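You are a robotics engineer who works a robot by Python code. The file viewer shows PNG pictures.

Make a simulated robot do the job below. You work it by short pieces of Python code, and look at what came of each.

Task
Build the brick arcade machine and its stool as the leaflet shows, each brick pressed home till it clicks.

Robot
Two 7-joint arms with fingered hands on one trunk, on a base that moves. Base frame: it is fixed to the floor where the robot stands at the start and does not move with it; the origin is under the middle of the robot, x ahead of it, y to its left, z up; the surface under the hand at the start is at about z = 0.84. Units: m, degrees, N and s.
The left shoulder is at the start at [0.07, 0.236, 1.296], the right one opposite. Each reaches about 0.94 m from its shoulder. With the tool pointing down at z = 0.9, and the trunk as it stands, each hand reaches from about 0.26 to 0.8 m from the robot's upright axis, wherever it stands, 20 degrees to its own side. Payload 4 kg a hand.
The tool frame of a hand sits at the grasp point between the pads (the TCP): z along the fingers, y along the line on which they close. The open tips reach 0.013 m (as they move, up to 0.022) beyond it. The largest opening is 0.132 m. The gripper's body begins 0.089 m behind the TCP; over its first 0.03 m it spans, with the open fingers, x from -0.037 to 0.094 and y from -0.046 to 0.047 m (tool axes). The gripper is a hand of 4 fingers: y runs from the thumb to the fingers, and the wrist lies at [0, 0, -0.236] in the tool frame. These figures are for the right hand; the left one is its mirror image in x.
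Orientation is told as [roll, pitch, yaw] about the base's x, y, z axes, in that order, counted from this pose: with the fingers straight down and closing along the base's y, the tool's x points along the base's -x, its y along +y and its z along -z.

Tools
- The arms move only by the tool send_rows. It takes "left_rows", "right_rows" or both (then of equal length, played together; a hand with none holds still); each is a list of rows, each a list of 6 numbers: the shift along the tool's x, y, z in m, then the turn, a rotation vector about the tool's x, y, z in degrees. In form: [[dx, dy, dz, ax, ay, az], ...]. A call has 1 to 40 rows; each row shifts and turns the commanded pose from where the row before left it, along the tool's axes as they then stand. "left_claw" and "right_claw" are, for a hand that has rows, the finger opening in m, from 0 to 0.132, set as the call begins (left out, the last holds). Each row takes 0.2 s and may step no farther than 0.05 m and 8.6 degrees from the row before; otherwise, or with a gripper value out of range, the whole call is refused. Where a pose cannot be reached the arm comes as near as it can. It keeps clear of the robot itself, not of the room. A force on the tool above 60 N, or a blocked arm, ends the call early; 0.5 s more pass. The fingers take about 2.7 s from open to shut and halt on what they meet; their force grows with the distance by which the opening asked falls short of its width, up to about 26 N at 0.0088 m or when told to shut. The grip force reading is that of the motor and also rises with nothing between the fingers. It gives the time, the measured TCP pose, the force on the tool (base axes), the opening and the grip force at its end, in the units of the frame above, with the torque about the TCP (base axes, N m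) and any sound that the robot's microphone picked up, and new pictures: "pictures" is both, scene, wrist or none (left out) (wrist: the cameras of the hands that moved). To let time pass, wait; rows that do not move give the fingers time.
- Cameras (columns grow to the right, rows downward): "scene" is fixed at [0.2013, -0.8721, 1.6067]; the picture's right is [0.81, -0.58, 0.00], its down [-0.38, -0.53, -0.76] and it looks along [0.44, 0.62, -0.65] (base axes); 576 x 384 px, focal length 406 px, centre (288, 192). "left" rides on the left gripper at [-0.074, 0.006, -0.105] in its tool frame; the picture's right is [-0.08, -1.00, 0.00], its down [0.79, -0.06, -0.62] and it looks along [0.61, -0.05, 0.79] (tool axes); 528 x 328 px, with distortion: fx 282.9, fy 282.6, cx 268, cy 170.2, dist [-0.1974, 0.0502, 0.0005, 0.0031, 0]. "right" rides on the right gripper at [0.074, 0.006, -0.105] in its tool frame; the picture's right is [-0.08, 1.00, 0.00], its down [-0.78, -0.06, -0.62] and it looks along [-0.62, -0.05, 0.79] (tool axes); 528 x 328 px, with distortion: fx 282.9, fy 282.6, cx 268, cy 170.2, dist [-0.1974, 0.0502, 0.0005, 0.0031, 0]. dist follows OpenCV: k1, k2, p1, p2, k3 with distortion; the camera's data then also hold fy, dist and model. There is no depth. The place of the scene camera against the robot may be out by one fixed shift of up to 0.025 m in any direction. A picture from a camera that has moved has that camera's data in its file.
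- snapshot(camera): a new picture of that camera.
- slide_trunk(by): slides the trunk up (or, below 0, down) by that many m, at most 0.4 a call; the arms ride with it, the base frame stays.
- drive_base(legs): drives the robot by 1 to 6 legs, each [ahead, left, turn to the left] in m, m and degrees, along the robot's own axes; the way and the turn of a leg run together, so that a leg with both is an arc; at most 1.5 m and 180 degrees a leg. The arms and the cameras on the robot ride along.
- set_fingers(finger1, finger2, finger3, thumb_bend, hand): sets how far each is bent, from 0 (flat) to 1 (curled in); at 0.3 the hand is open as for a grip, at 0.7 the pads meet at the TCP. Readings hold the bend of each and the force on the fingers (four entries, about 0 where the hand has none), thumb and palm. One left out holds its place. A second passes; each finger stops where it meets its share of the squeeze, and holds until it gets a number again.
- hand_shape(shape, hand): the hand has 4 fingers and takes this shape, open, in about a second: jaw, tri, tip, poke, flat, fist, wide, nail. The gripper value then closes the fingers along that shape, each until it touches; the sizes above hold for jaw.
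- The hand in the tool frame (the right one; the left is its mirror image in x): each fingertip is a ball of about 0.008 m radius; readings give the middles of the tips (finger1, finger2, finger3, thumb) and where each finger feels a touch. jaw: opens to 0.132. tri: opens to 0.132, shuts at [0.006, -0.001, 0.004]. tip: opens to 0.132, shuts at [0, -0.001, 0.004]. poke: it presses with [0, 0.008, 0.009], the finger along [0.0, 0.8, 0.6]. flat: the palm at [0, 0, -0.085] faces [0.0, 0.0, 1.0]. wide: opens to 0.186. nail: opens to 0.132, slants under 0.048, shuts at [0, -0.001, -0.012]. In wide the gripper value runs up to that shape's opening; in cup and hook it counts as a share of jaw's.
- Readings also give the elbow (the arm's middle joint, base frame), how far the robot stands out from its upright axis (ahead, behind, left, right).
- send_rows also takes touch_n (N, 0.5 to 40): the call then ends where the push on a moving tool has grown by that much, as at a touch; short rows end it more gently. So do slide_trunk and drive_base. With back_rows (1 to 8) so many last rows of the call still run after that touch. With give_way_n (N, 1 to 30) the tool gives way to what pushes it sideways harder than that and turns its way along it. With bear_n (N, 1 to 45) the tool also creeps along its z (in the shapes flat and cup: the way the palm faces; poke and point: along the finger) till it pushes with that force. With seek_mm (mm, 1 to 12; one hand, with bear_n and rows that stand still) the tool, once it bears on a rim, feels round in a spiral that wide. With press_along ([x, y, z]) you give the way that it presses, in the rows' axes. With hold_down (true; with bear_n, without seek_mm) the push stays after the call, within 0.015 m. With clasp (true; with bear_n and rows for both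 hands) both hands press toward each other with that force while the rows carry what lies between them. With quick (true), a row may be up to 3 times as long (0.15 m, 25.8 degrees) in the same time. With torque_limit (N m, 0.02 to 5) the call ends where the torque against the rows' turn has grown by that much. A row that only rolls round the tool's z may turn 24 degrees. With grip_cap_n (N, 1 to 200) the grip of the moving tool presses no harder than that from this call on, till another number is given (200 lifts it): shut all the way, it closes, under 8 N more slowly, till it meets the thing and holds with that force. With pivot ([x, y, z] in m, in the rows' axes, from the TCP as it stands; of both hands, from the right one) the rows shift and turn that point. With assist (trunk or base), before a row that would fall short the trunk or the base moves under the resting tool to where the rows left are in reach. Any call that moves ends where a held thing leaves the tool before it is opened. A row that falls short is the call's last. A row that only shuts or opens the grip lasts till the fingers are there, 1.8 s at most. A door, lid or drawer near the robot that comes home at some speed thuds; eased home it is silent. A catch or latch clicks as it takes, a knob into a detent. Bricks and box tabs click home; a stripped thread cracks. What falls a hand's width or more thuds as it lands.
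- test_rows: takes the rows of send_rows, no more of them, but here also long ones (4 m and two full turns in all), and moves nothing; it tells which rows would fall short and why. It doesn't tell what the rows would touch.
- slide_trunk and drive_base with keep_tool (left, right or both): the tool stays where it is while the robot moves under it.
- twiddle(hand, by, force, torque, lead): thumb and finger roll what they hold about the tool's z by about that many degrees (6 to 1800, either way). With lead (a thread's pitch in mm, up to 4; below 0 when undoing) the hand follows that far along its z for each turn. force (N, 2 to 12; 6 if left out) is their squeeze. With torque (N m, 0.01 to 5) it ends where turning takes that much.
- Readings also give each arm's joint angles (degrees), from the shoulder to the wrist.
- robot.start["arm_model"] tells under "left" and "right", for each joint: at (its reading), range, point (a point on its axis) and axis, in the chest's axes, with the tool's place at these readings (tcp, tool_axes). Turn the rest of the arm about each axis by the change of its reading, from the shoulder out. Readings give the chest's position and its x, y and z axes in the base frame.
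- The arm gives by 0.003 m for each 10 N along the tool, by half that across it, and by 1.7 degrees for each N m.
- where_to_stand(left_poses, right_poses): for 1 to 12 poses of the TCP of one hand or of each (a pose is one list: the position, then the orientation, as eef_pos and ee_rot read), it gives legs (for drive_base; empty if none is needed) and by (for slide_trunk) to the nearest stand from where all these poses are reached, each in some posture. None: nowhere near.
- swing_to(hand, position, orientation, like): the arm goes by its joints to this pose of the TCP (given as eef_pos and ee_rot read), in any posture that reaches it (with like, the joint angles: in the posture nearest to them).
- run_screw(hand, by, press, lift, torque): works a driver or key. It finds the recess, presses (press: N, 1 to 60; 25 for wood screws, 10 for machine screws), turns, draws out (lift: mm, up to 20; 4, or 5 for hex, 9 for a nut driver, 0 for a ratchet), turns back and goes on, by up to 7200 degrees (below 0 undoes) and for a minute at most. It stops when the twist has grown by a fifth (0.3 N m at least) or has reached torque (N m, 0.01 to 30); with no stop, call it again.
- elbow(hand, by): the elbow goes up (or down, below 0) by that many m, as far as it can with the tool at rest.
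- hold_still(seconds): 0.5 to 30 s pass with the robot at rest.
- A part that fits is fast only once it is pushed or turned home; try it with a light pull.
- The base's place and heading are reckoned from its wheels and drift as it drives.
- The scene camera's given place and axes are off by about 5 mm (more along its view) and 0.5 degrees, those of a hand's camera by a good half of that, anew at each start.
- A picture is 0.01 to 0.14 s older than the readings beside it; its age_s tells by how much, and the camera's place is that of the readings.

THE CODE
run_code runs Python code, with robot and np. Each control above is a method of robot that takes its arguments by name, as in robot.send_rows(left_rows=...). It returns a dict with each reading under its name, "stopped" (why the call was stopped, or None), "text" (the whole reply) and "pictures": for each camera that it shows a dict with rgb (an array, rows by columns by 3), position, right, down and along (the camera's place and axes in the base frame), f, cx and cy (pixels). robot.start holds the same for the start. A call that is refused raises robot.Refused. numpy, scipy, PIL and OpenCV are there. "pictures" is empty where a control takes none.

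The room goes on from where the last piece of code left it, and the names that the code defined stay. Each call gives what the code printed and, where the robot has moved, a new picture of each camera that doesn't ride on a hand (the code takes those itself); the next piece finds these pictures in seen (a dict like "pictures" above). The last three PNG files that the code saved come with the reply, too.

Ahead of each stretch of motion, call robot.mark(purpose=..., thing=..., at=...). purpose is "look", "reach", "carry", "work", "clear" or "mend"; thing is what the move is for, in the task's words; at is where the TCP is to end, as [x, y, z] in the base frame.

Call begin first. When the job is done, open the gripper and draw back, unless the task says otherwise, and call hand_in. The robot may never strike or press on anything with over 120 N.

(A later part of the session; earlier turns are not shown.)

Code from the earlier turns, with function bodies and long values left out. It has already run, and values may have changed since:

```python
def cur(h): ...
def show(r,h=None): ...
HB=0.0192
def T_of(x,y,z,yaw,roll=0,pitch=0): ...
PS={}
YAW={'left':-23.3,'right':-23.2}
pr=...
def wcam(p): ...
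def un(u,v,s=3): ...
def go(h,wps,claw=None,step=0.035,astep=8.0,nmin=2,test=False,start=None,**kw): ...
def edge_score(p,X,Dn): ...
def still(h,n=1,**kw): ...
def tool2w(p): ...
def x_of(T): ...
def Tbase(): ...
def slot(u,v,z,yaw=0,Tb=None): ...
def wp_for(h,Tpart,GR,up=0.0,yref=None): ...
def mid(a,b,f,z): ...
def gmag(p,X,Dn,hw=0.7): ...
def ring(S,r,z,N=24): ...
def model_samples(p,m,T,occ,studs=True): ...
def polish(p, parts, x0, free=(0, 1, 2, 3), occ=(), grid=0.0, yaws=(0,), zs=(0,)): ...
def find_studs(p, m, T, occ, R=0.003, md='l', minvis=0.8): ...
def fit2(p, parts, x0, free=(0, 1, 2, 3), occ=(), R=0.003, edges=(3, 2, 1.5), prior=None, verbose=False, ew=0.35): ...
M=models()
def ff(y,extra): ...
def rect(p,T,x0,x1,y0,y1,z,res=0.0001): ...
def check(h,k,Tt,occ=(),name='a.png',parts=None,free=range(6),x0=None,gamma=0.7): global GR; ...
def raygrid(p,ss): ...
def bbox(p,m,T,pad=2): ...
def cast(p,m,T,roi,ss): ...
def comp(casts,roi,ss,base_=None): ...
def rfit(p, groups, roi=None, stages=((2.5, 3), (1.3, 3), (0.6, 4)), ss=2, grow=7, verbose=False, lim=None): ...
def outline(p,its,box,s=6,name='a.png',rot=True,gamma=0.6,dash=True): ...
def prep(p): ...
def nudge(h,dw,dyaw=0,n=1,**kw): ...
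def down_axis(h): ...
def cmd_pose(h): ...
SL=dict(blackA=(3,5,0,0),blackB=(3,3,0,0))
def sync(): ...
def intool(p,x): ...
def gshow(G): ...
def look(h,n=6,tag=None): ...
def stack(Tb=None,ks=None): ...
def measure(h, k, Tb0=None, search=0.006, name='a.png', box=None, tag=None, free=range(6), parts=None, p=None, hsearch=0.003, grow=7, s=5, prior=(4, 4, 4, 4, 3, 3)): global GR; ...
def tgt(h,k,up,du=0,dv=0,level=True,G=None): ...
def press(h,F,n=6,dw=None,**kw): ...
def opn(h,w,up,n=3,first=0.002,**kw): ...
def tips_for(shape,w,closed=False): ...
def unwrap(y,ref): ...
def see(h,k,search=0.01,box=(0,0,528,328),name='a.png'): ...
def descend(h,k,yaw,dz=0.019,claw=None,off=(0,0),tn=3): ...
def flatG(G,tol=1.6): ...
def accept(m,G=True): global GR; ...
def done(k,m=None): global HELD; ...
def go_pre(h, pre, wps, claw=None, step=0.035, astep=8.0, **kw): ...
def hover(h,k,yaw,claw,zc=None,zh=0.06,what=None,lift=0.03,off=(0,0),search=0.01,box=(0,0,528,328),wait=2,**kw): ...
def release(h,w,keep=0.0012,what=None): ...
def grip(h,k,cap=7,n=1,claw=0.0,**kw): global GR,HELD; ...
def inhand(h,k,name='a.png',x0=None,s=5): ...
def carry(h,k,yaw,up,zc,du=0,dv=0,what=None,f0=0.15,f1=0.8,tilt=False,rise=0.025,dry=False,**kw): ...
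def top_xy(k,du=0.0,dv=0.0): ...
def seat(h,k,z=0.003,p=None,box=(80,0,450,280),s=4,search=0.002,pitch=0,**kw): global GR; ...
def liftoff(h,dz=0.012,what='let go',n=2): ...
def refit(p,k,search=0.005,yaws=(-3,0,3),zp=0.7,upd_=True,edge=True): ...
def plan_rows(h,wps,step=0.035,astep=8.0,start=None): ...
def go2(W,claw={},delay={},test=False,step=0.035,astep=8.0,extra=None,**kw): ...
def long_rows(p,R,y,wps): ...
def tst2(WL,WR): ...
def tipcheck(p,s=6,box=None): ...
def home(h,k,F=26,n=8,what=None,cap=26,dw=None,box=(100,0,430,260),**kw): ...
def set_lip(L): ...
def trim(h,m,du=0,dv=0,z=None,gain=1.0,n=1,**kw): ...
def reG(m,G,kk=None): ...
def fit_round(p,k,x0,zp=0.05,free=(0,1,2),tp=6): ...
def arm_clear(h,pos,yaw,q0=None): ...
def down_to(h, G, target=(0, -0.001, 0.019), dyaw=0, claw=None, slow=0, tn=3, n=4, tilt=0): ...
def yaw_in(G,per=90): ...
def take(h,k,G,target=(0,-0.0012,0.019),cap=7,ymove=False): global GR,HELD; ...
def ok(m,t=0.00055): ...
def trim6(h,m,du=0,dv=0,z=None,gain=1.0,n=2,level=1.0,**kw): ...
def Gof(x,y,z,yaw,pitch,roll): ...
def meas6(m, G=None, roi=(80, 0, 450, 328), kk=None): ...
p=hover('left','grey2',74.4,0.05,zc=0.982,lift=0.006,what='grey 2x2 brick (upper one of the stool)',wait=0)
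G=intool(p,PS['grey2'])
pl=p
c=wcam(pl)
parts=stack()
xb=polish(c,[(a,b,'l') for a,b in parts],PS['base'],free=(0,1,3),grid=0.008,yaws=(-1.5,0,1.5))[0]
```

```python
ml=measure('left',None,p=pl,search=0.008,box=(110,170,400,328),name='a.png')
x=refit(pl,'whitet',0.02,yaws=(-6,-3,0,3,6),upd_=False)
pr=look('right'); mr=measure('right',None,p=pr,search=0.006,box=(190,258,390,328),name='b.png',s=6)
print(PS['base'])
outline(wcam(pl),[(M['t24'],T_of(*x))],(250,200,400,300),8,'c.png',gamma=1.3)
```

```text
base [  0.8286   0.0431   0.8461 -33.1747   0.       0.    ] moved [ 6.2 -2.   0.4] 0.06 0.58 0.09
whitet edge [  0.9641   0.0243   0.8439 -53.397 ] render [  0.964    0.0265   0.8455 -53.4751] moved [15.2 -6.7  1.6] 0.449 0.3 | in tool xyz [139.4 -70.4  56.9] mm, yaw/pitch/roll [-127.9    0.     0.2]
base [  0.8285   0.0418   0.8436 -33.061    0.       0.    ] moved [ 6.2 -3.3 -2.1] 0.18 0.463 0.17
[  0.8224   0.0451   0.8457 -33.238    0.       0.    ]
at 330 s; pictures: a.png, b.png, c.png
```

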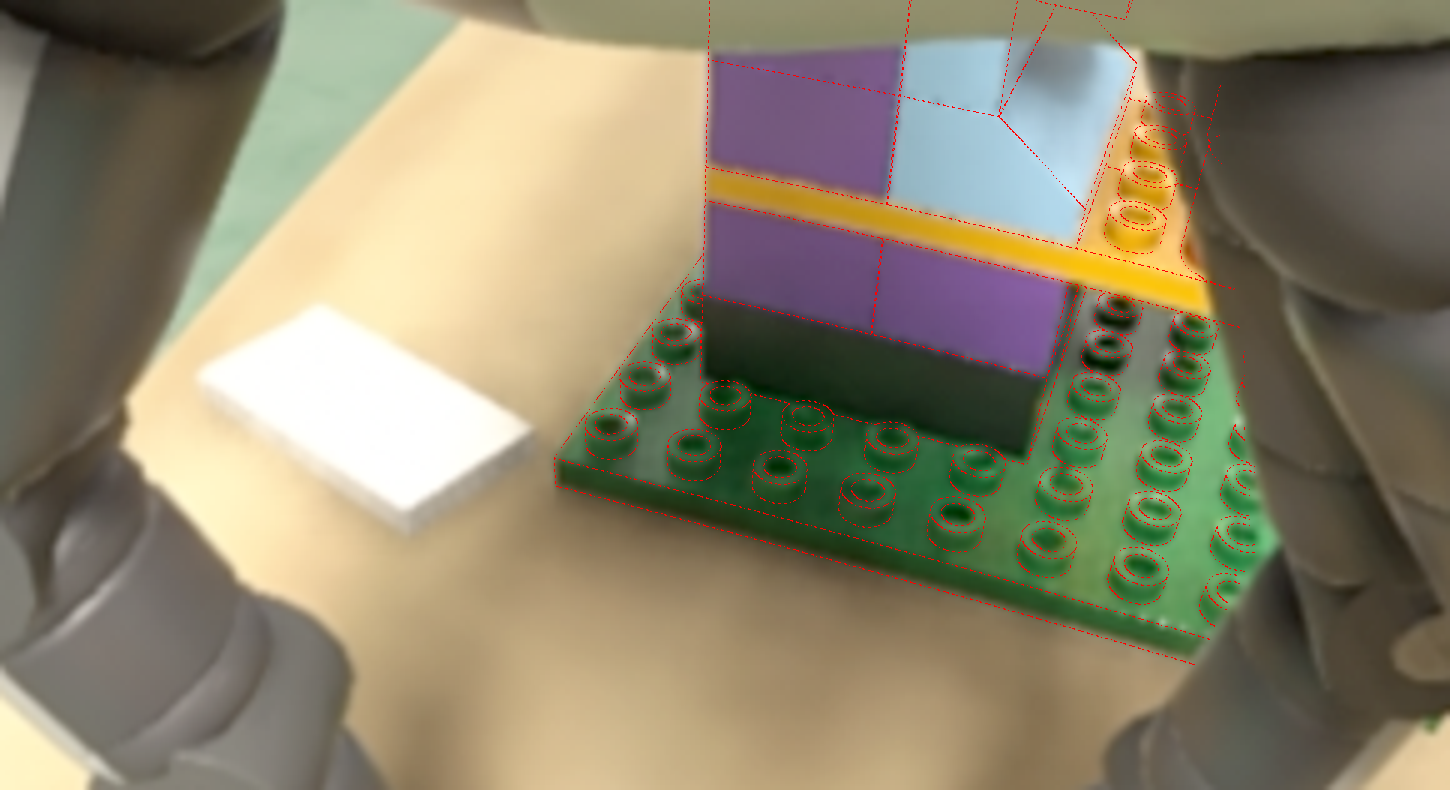

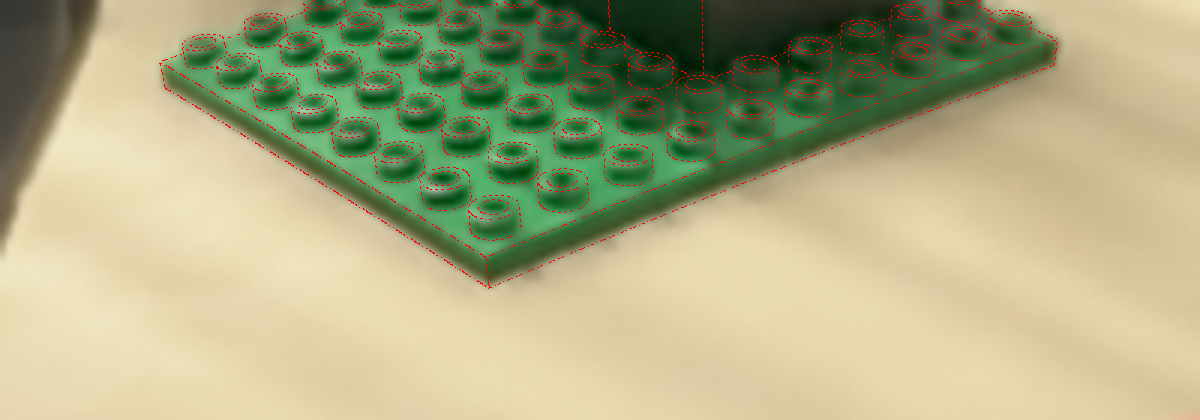

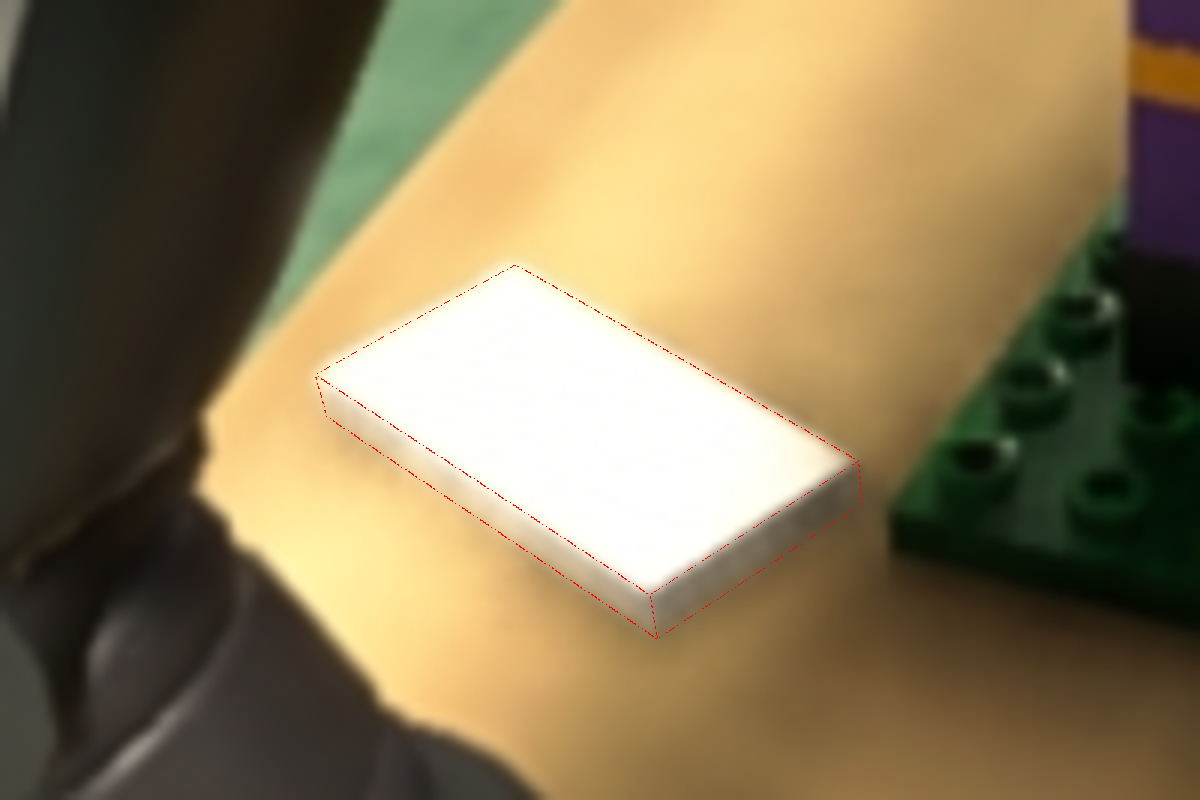

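```python
PS['base']=ml['xb']; sync(); PS['whitet']=x
SL['grey2']=(9,4,0,0); SL['grey1']=(9,4,HB,0)
h='left'; k='grey2'
robot.mark(purpose='reach',thing='grey 2x2 brick (stool)',at=[float(PS[k][0]),float(PS[k][1]),0.864])
r=down_to(h,G,(0,-0.001,0.0195),yaw_in(G),None,0)
p=see(h,k,0.003,(150,40,400,240)); G=intool(p,PS[k]); print(r[h+'_fingertips'])
```

```text
t 331.8 stopped None
left eef_pos=[0.9333, 0.1761, 0.8667] ee_rot=[0.2, 0.1, 74.7] ft_force=[0.5, -0.1, -0.2] torque=[-0.01, 0.01, 0.0] gripper_width=0.0489 grip_force=0.1 finger forces=[0.1, 0.0, 0.0, 0.0, 0.1, 0.0] joint angles=[107.1, 30.7, -126.3, 84.9, -63.9, 17.0, -28.5]
  > left joints allow a turn about the tool's z of: [150.0, -210.0]
  > stops so far: 1
grey2 edge [  0.9329   0.1767   0.8445 -15.2218] render [  0.9332   0.1778   0.8464 -15.1733] moved [-0.1 -0.4  1.9] 0.398 0.08
    in tool xyz [-1.7  0.5 20.3] mm, yaw/pitch/roll [-89.9  -0.2   0.1]
[[-0.023, 0.1007, -0.0111], [0.0, 0.033, 0.006], [0.0231, 0.1011, -0.0107], [0.0005, -0.035, 0.0047]]
at 332 s; pictures: scene, a.png
```

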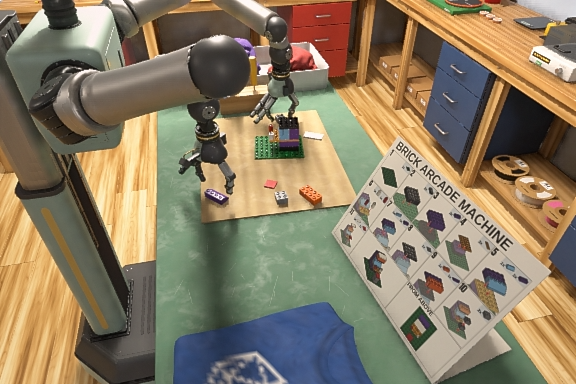

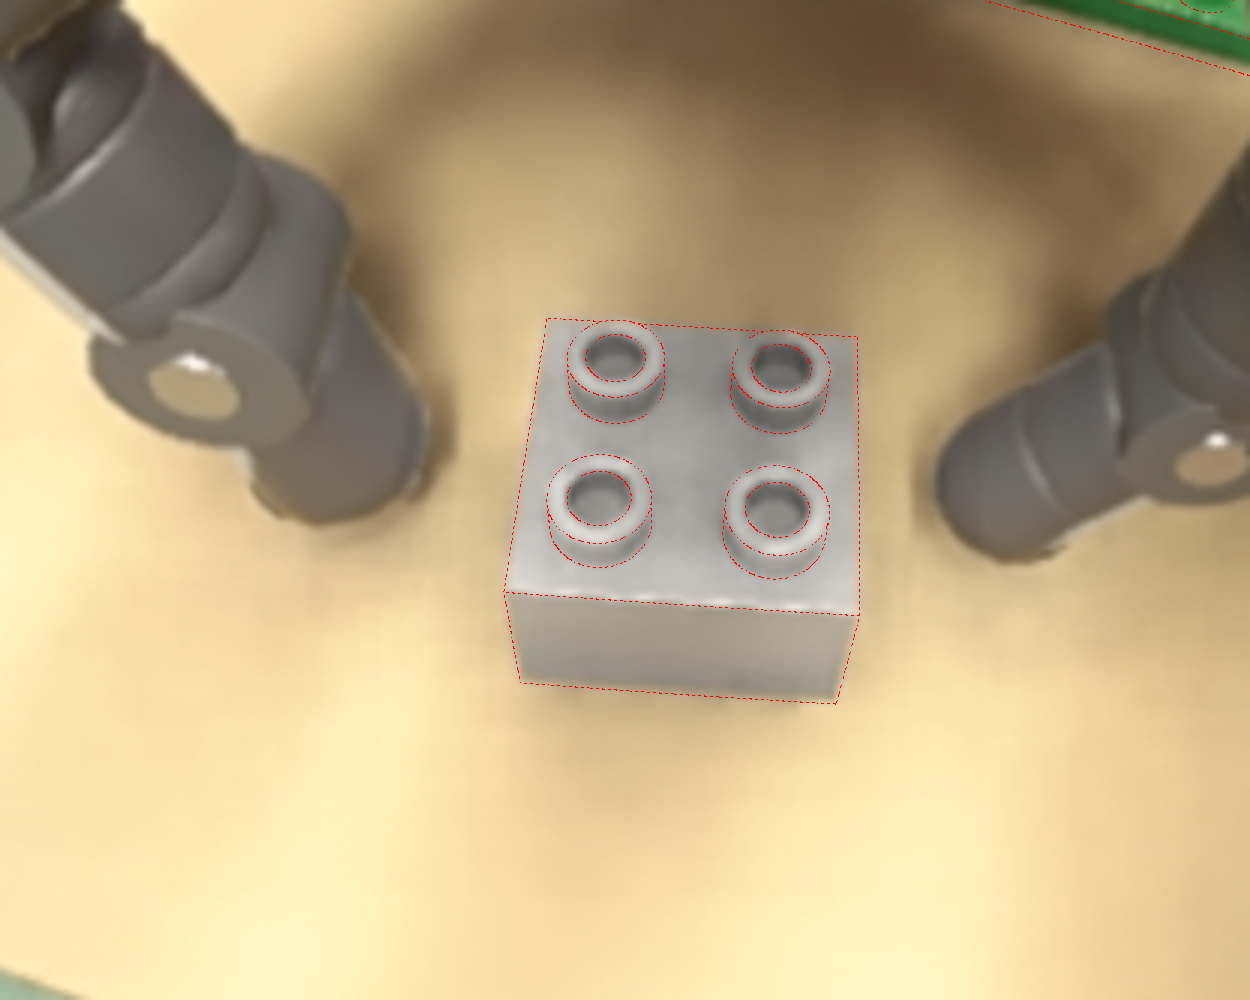

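```python
r=take(h,k,G,(0,-0.0012,0.0198))
robot.mark(purpose='carry',thing='grey 2x2 brick (stool)',at=[0.78,0.235,0.925])
a=np.r_[cur(h)[0],YAW[h],0,0]; w=np.array([0.78,0.235,0.925,120,0,0])
print(arm_clear(h,w[:3],120),arm_clear(h,mid(a,w,0.5,0.92)[:3],97))
r=go(h,[mid(a,w,0,a[2]+0.025),mid(a,w,0.3,0.92),w],step=0.03); show(r,h); print(r[h+'_fingertips'])
p,G=inhand(h,k); GL_grey=G.copy()
```

```text
t 334.1 stopped None
left eef_pos=[0.9319, 0.1788, 0.8652] ee_rot=[0.2, 0.0, 74.7] ft_force=[0.2, -0.2, 0.5] torque=[-0.02, 0.02, -0.05] gripper_width=0.0267 grip_force=6.6 finger forces=[0.0, 7.2, 0.0, 0.1, 7.4, 0.0] joint angles=[107.0, 31.1, -126.4, 85.1, -63.8, 16.8, -28.6]
  > left joints allow a turn about the tool's z of: [150.0, -210.0]
  > stops so far: 1
[[-0.0233, 0.0907, -0.0017], [-0.0003, 0.0218, 0.0054], [0.0236, 0.0867, 0.0002], [0.0, -0.0231, 0.0029]] [None, [0.0001, 0.0156, 0.0047], None, [0.0, -0.0146, 0.0043]]
(array([ 118.,   48., -121.,  125.,  -72.,   10.,   37.]), np.float64(0.0), {'fore': 155, 'wrist': 94, 'hand': 85, 'cam': 87}) (array([ 115.,   41., -122.,  107.,  -70.,   14.,    3.]), np.float64(0.0), {'fore': 150, 'wrist': 90, 'hand': 83, 'cam': 55})
t 336.4 stopped None
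left eef_pos=[0.7813, 0.2329, 0.9232] ee_rot=[-0.1, 0.0, 120.3] ft_force=[-0.8, -0.6, -0.8] torque=[0.01, -0.02, -0.01] gripper_width=0.0267 grip_force=6.4 finger forces=[0.0, 6.8, 0.0, 0.1, 6.8, 0.1] joint angles=[116.6, 47.8, -119.1, 125.0, -72.9, 9.2, 37.7]
  > left joints allow a turn about the tool's z of: [210.0, -130.0]
  > stops so far: 1
[[-0.0232, 0.0784, 0.0038], [-0.0003, 0.0218, 0.0054], [0.0232, 0.0835, 0.0012], [-0.0006, -0.0225, 0.0039]]
in hand in tool xyz [ 1.4 -0.5 18.6] mm, yaw/pitch/roll [-90.2   0.2  -0.9] 0.582 0.06 z over board 0.0618
at 336 s; pictures: scene, a.png
```

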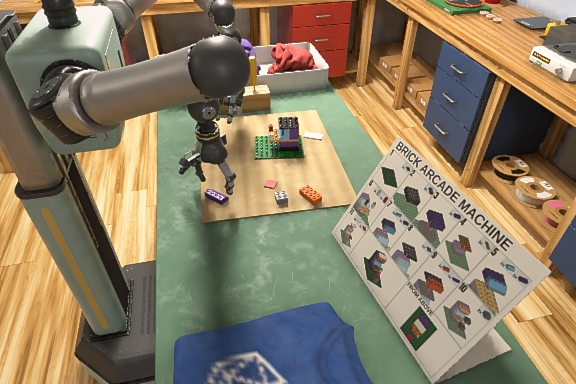

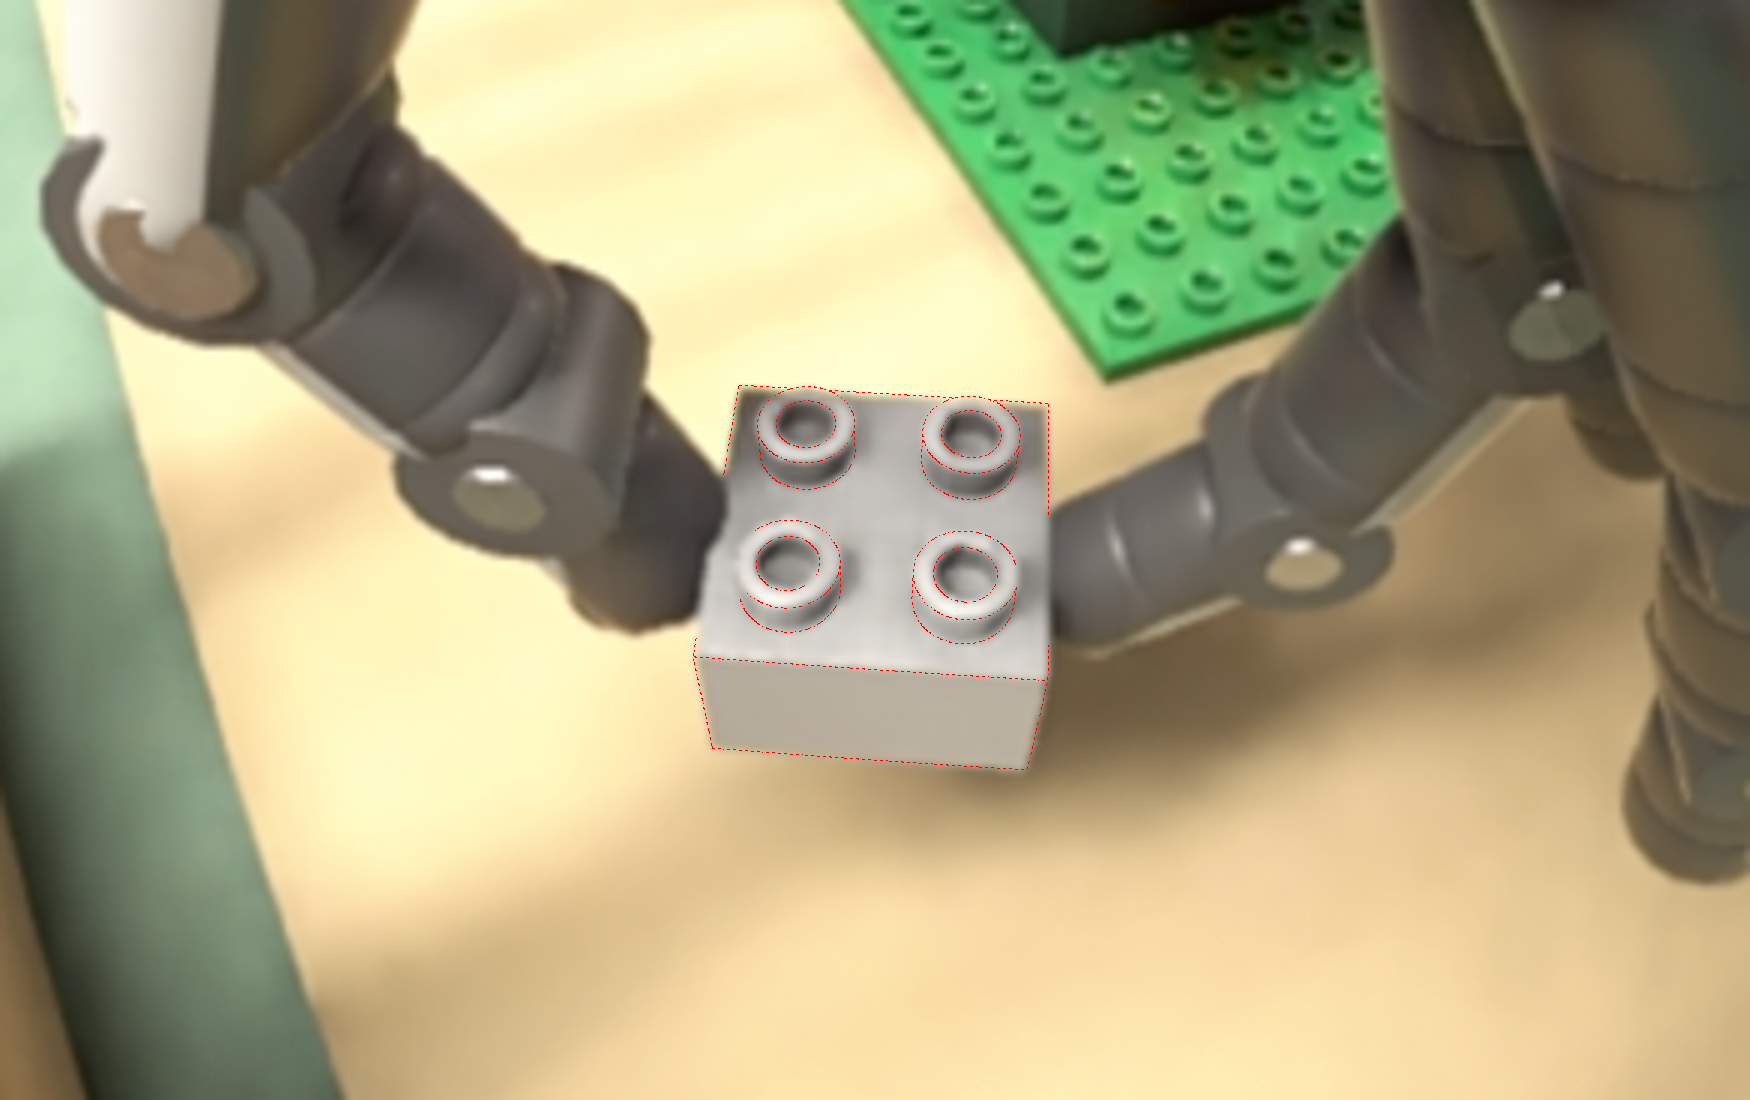

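```python
PS['grey2']=x_of(tool2w(p)@G); HELD=set()
h='right'; k='psl'
p=see(h,k,0.003,(120,40,420,240)); G=intool(p,PS[k])
robot.mark(purpose='reach',thing='purple slope brick',at=[float(PS[k][0]),float(PS[k][1]),0.864])
r=down_to(h,G,(-0.003,-0.001,0.0188),yaw_in(G),None,0)
p=see(h,k,0.003,(120,40,420,240)); G=intool(p,PS[k]); print(r[h+'_fingertips'])
```

```text
psl edge [  0.5388  -0.0603   0.844  108.4218] render [  0.5386  -0.0605   0.8447 108.165 ] moved [-0.1 -0.6  0.7] 0.507 0.1
    in tool xyz [-0.8  4.3 56.5] mm, yaw/pitch/roll [88.3 -0.3  0.1]
t 338.3 stopped None
right eef_pos=[0.5338, -0.0606, 0.8624] ee_rot=[-0.2, 0.1, 18.1] ft_force=[0.2, 1.1, -0.2] torque=[0.02, 0.0, -0.02] gripper_width=0.0778 grip_force=0.1 finger forces=[0.0, 0.0, 0.0, 0.1, 0.0, 0.0] joint angles=[109.3, 28.3, -120.8, 140.0, -63.7, -4.9, 64.5]
  > right joints allow a turn about the tool's z of: [110.0, -230.0]
  > stops so far: 1
psl edge [  0.5386  -0.0609   0.8447 108.3281] render [  0.5383  -0.061    0.8451 108.1947] moved [-0.3 -0.5  0.4] 0.529 0.04
    in tool xyz [-4.2 -1.7 17.3] mm, yaw/pitch/roll [90.1 -0.2 -0.1]
[[0.023, 0.1032, -0.0129], [0.0, 0.0465, 0.0055], [-0.0221, 0.1021, -0.0122], [-0.0003, -0.0493, 0.0029]]
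at 338 s; pictures: scene, a.png
```

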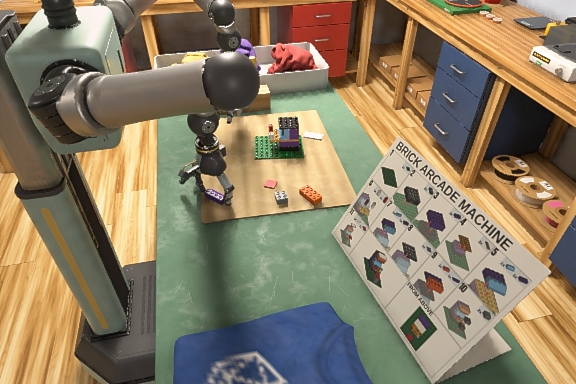

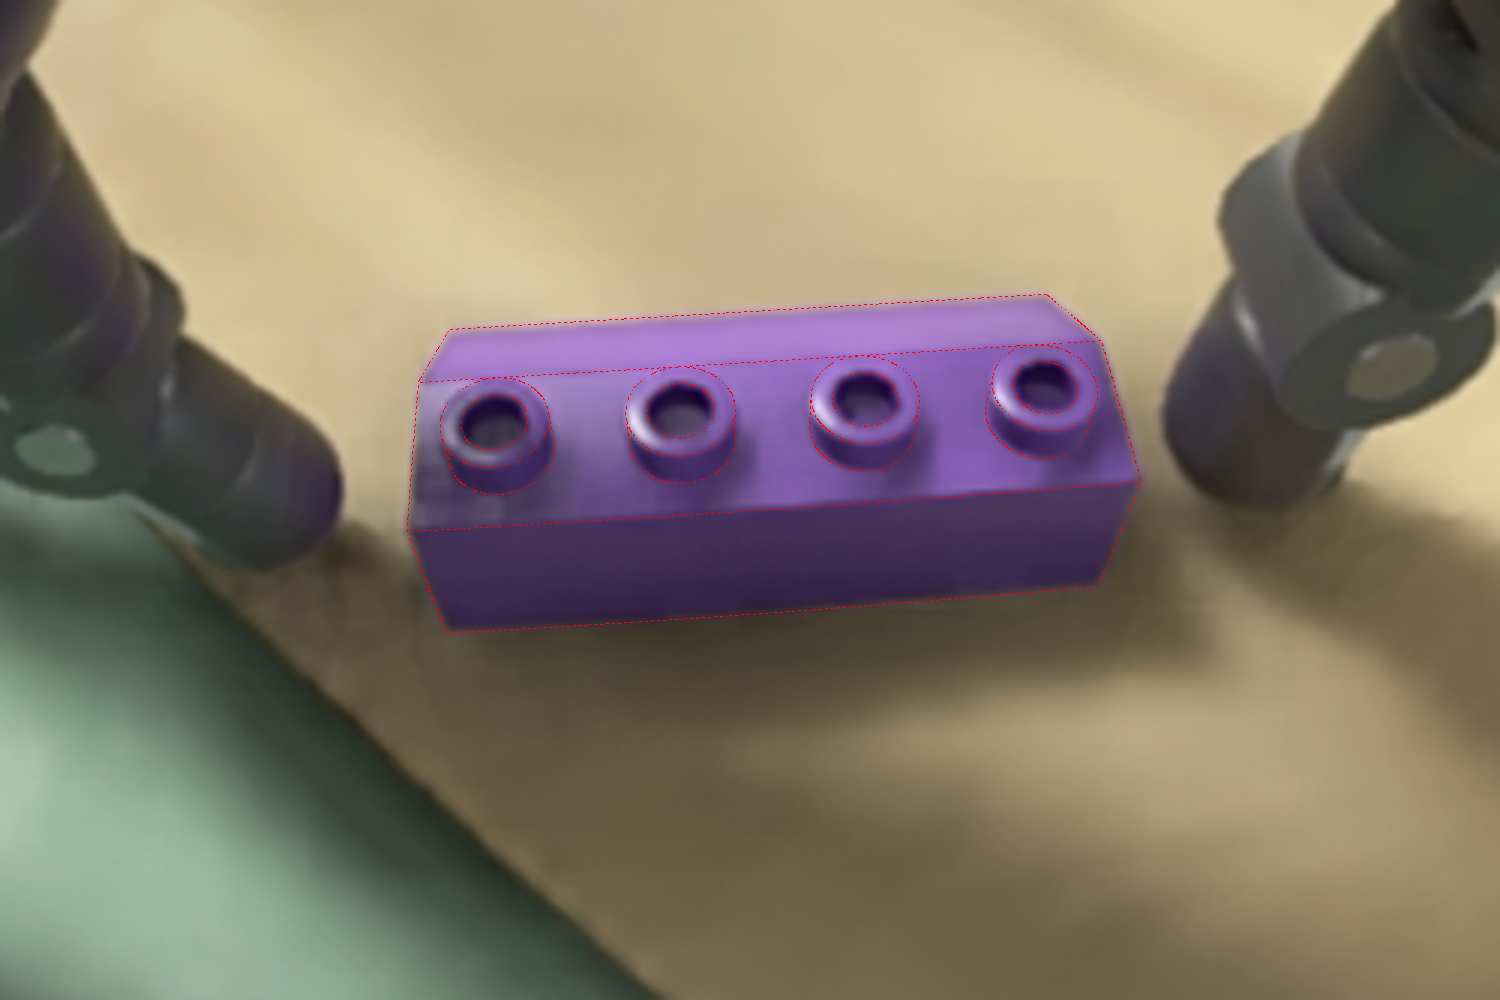

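```python
r=take(h,k,G,(-0.0032,-0.0012,0.0182))
r=carry(h,k,-33.2,0.016,0.995,what='purple slope brick',f0=0.25,f1=0.85)
m=measure(h,k,box=(100,0,430,280))
```

```text
t 340.5 stopped None
right eef_pos=[0.5349, -0.0598, 0.8641] ee_rot=[-0.3, 0.1, 18.1] ft_force=[-0.4, 0.4, -0.3] torque=[-0.02, 0.0, -0.02] gripper_width=0.0591 grip_force=7.1 finger forces=[0.1, 6.5, 0.0, 0.1, 6.5, 0.0] joint angles=[109.5, 28.4, -120.7, 140.0, -63.7, -4.6, 64.5]
  > right joints allow a turn about the tool's z of: [110.0, -230.0]
  > stops so far: 1
[[0.0237, 0.0946, -0.0055], [0.0002, 0.0349, 0.0053], [-0.0229, 0.0934, -0.0048], [0.0006, -0.0411, 0.0033]] [None, [-0.0004, 0.0301, 0.0045], None, [-0.0007, -0.0338, 0.0032]]
to [  0.8668   0.0196   0.9763 -33.2694   0.       0.    ]
t 344.6 stopped None
right eef_pos=[0.8692, 0.0193, 0.9779] ee_rot=[0.4, -0.4, -33.0] ft_force=[-0.1, 0.0, -0.6] torque=[-0.01, 0.01, 0.0] gripper_width=0.059 grip_force=6.6 finger forces=[0.1, 6.5, 0.1, 0.1, 6.5, 0.0] joint angles=[111.8, -12.1, -118.9, 56.2, -73.0, 35.7, 78.1]
  > right joints allow a turn about the tool's z of: [100.0, -280.0]
  > stops so far: 1
[[0.0232, 0.0861, -0.0002], [0.0002, 0.0349, 0.0053], [-0.0227, 0.0783, 0.0035], [0.0006, -0.0411, 0.0033]]
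base [  0.8257   0.0428   0.8448 -33.0798   0.       0.    ] moved [-2.9 -0.3 -1.2] 0.09 0.556 0.03
held in tool xyz [-3.5 -2.5 19.6] mm, yaw/pitch/roll [90.2 -0.1  0.9]  vs slot (u back+, v left+, z) mm [ 4.9  1.7 17.5] yaw/roll/pitch [0.3 0.5 0.5]
at 345 s; pictures: scene, a.png
```

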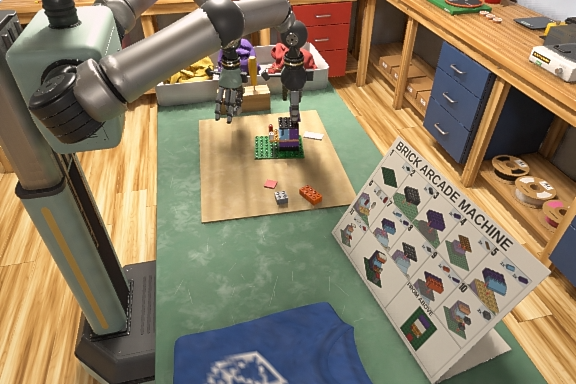

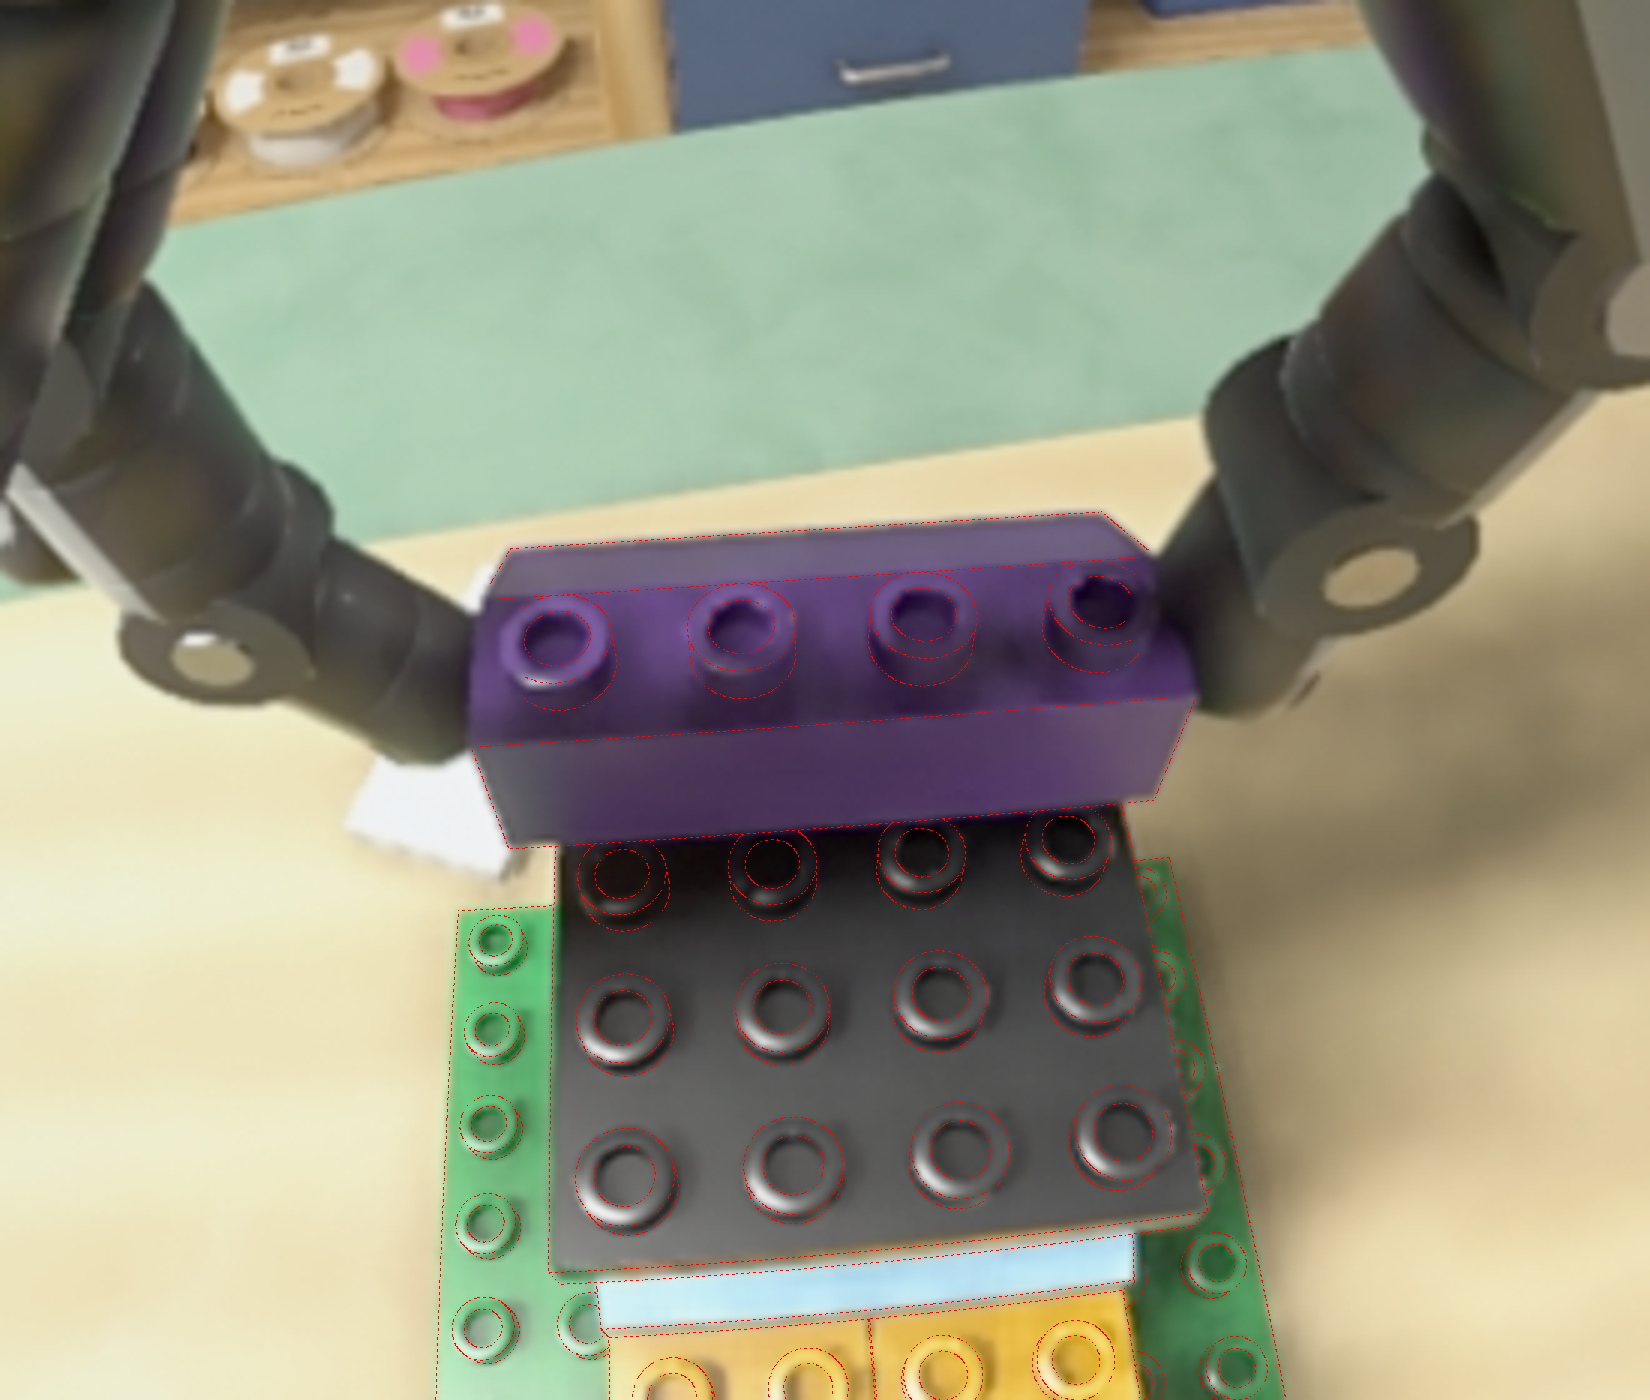

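```python
accept(m)
robot.mark(purpose='carry',thing='purple slope brick',at=[0.864,0.02,0.961])
r=trim(h,m,du=0.0003,dv=0,z=0.0062,n=3)
m=measure(h,k,search=0.002,hsearch=0,box=(100,0,430,280))
```

```text
t 345.5 stopped None
right eef_pos=[0.8642, 0.0213, 0.965] ee_rot=[0.2, -0.2, -33.5] ft_force=[0.2, 0.7, 0.7] torque=[-0.01, -0.04, 0.01] gripper_width=0.059 grip_force=7.6 finger forces=[0.1, 6.5, 0.0, 0.0, 6.4, 0.0] joint angles=[110.7, -10.9, -117.8, 58.7, -72.6, 33.4, 80.1]
  > right joints allow a turn about the tool's z of: [100.0, -280.0]
  > stops so far: 1
base [  0.8265   0.044    0.8437 -33.0005   0.       0.    ] moved [ 0.8  1.2 -1.1] 0.08 0.574 0.04
held in tool xyz [-3.5 -2.6 19.6] mm, yaw/pitch/roll [90.2 -0.   1. ]  vs slot (u back+, v left+, z) mm [-0.5 -1.   5.7] yaw/roll/pitch [-0.2  0.2  0.8]
at 346 s; pictures: scene, a.png
```

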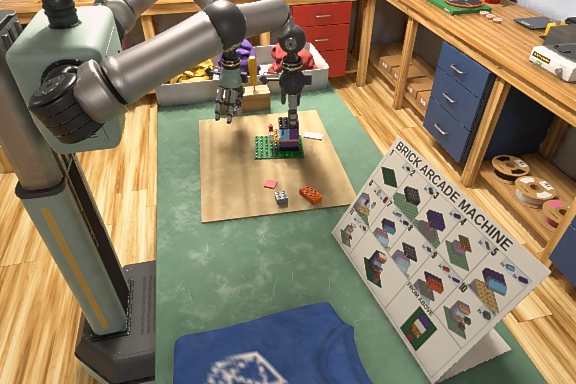

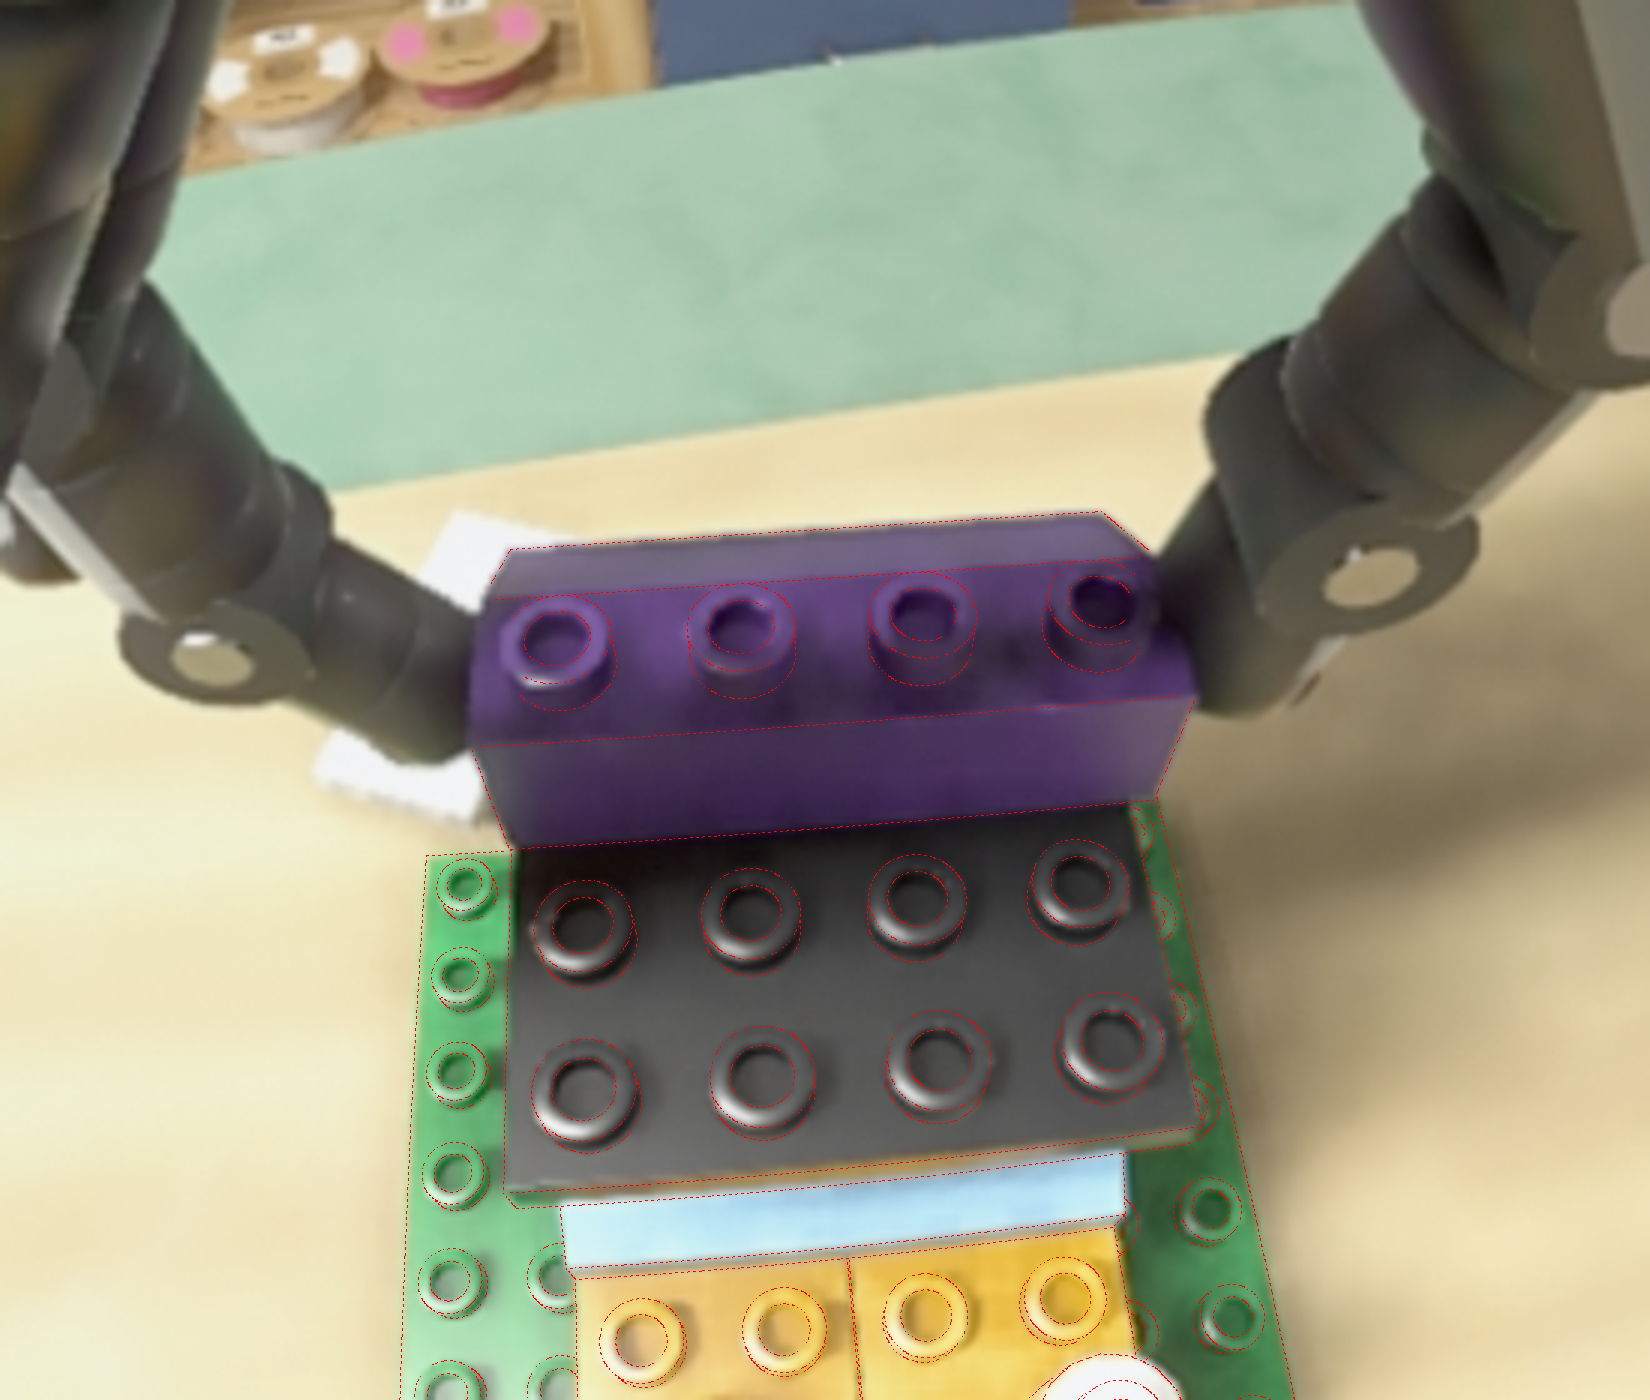

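```python
accept(m)
r=trim(h,m,du=0.0002,dv=0,z=0.0055,n=2,gain=0.9)
m=measure(h,k,search=0.0,hsearch=0,box=(100,0,430,280),s=4); print(ok(m))
```

```text
t 346.0 stopped None
right eef_pos=[0.8644, 0.0214, 0.9653] ee_rot=[0.2, -0.2, -33.5] ft_force=[0.3, 0.2, -0.4] torque=[0.01, 0.01, 0.03] gripper_width=0.059 grip_force=6.5 finger forces=[0.0, 6.5, 0.0, 0.0, 6.6, 0.0] joint angles=[110.8, -10.9, -117.8, 58.6, -72.6, 33.4, 80.1]
  > right joints allow a turn about the tool's z of: [100.0, -280.0]
  > stops so far: 1
base [  0.8264   0.0439   0.8438 -33.0209   0.       0.    ] moved [-0.1 -0.   0. ] -0.02 0.575 0.06
held in tool xyz [-3.6 -2.5 19.7] mm, yaw/pitch/roll [90.3 -0.1  0.9]  vs slot (u back+, v left+, z) mm [-0.2 -0.7  5.8] yaw/roll/pitch [-0.2  0.3  0.7]
False
at 346 s; pictures: scene, a.png
```

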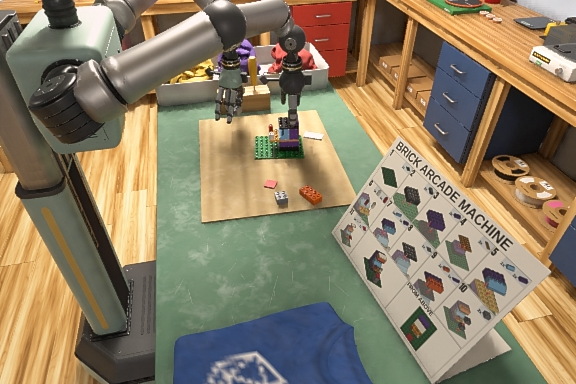

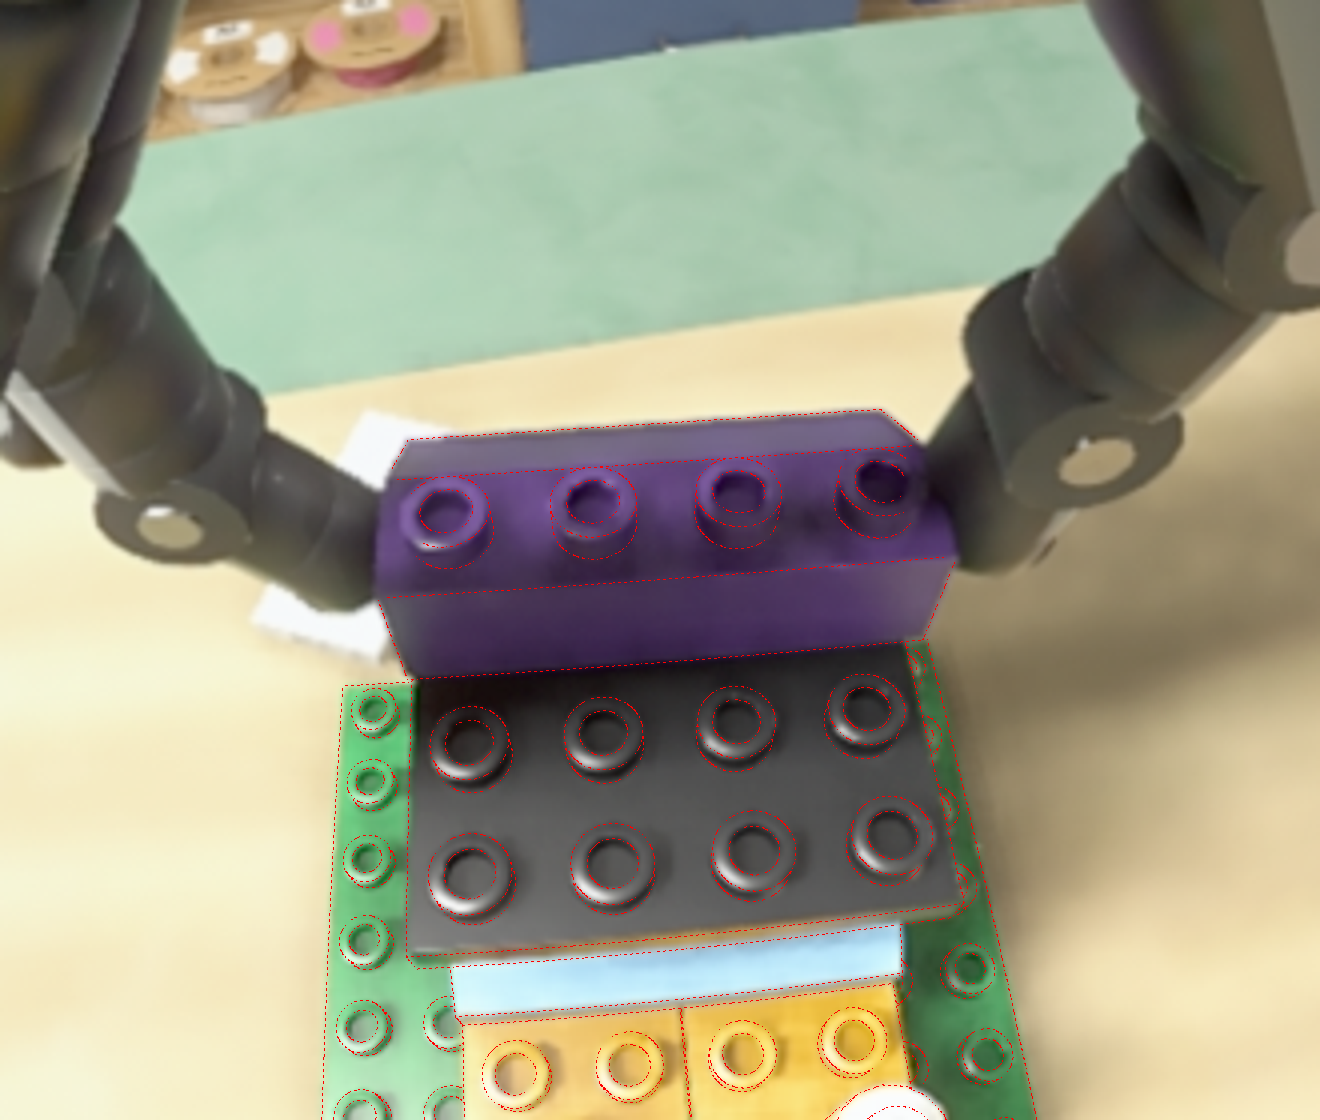

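```python
accept(m)
r,m=home(h,k,32,9,'purple slope brick',dw=[0.0002,0.0004,0],box=(100,0,430,280)); print(r['text'][:0], r.get('heard'))
```

```text
t 348.0 stopped None
right eef_pos=[0.8631, 0.0219, 0.9604] ee_rot=[0.1, -0.7, -33.6] ft_force=[-3.4, 0.1, 33.4] torque=[-0.19, 0.15, -0.01] gripper_width=0.0577 grip_force=26.1 finger forces=[0.1, 29.0, 0.0, 0.1, 31.5, 0.1] joint angles=[109.7, -11.5, -118.2, 57.6, -72.3, 32.7, 79.9]
  > right joints allow a turn about the tool's z of: [100.0, -280.0]
  > stops so far: 1
mean [-2.88, -0.5, 25.98] [[0.023, 0.0774, 0.0048], [0.0, 0.0338, 0.0046], [-0.0227, 0.0783, 0.0035], [0.0007, -0.04, 0.0026]]
[None, [0.0001, 0.0298, 0.004], None, [-0.0005, -0.0345, 0.0027]]
base [  0.8255   0.0439   0.845  -32.8617   0.       0.    ] moved [-0.9 -0.   1.2] 0.16 0.586 0.04
held in tool xyz [-3.4 -2.6 16.1] mm, yaw/pitch/roll [90.2  0.4  0.8]  vs slot (u back+, v left+, z) mm [-0.9 -0.7  3.4] yaw/roll/pitch [-0.5 -0.3  0.1]
 None
at 348 s; pictures: scene, a.png
```

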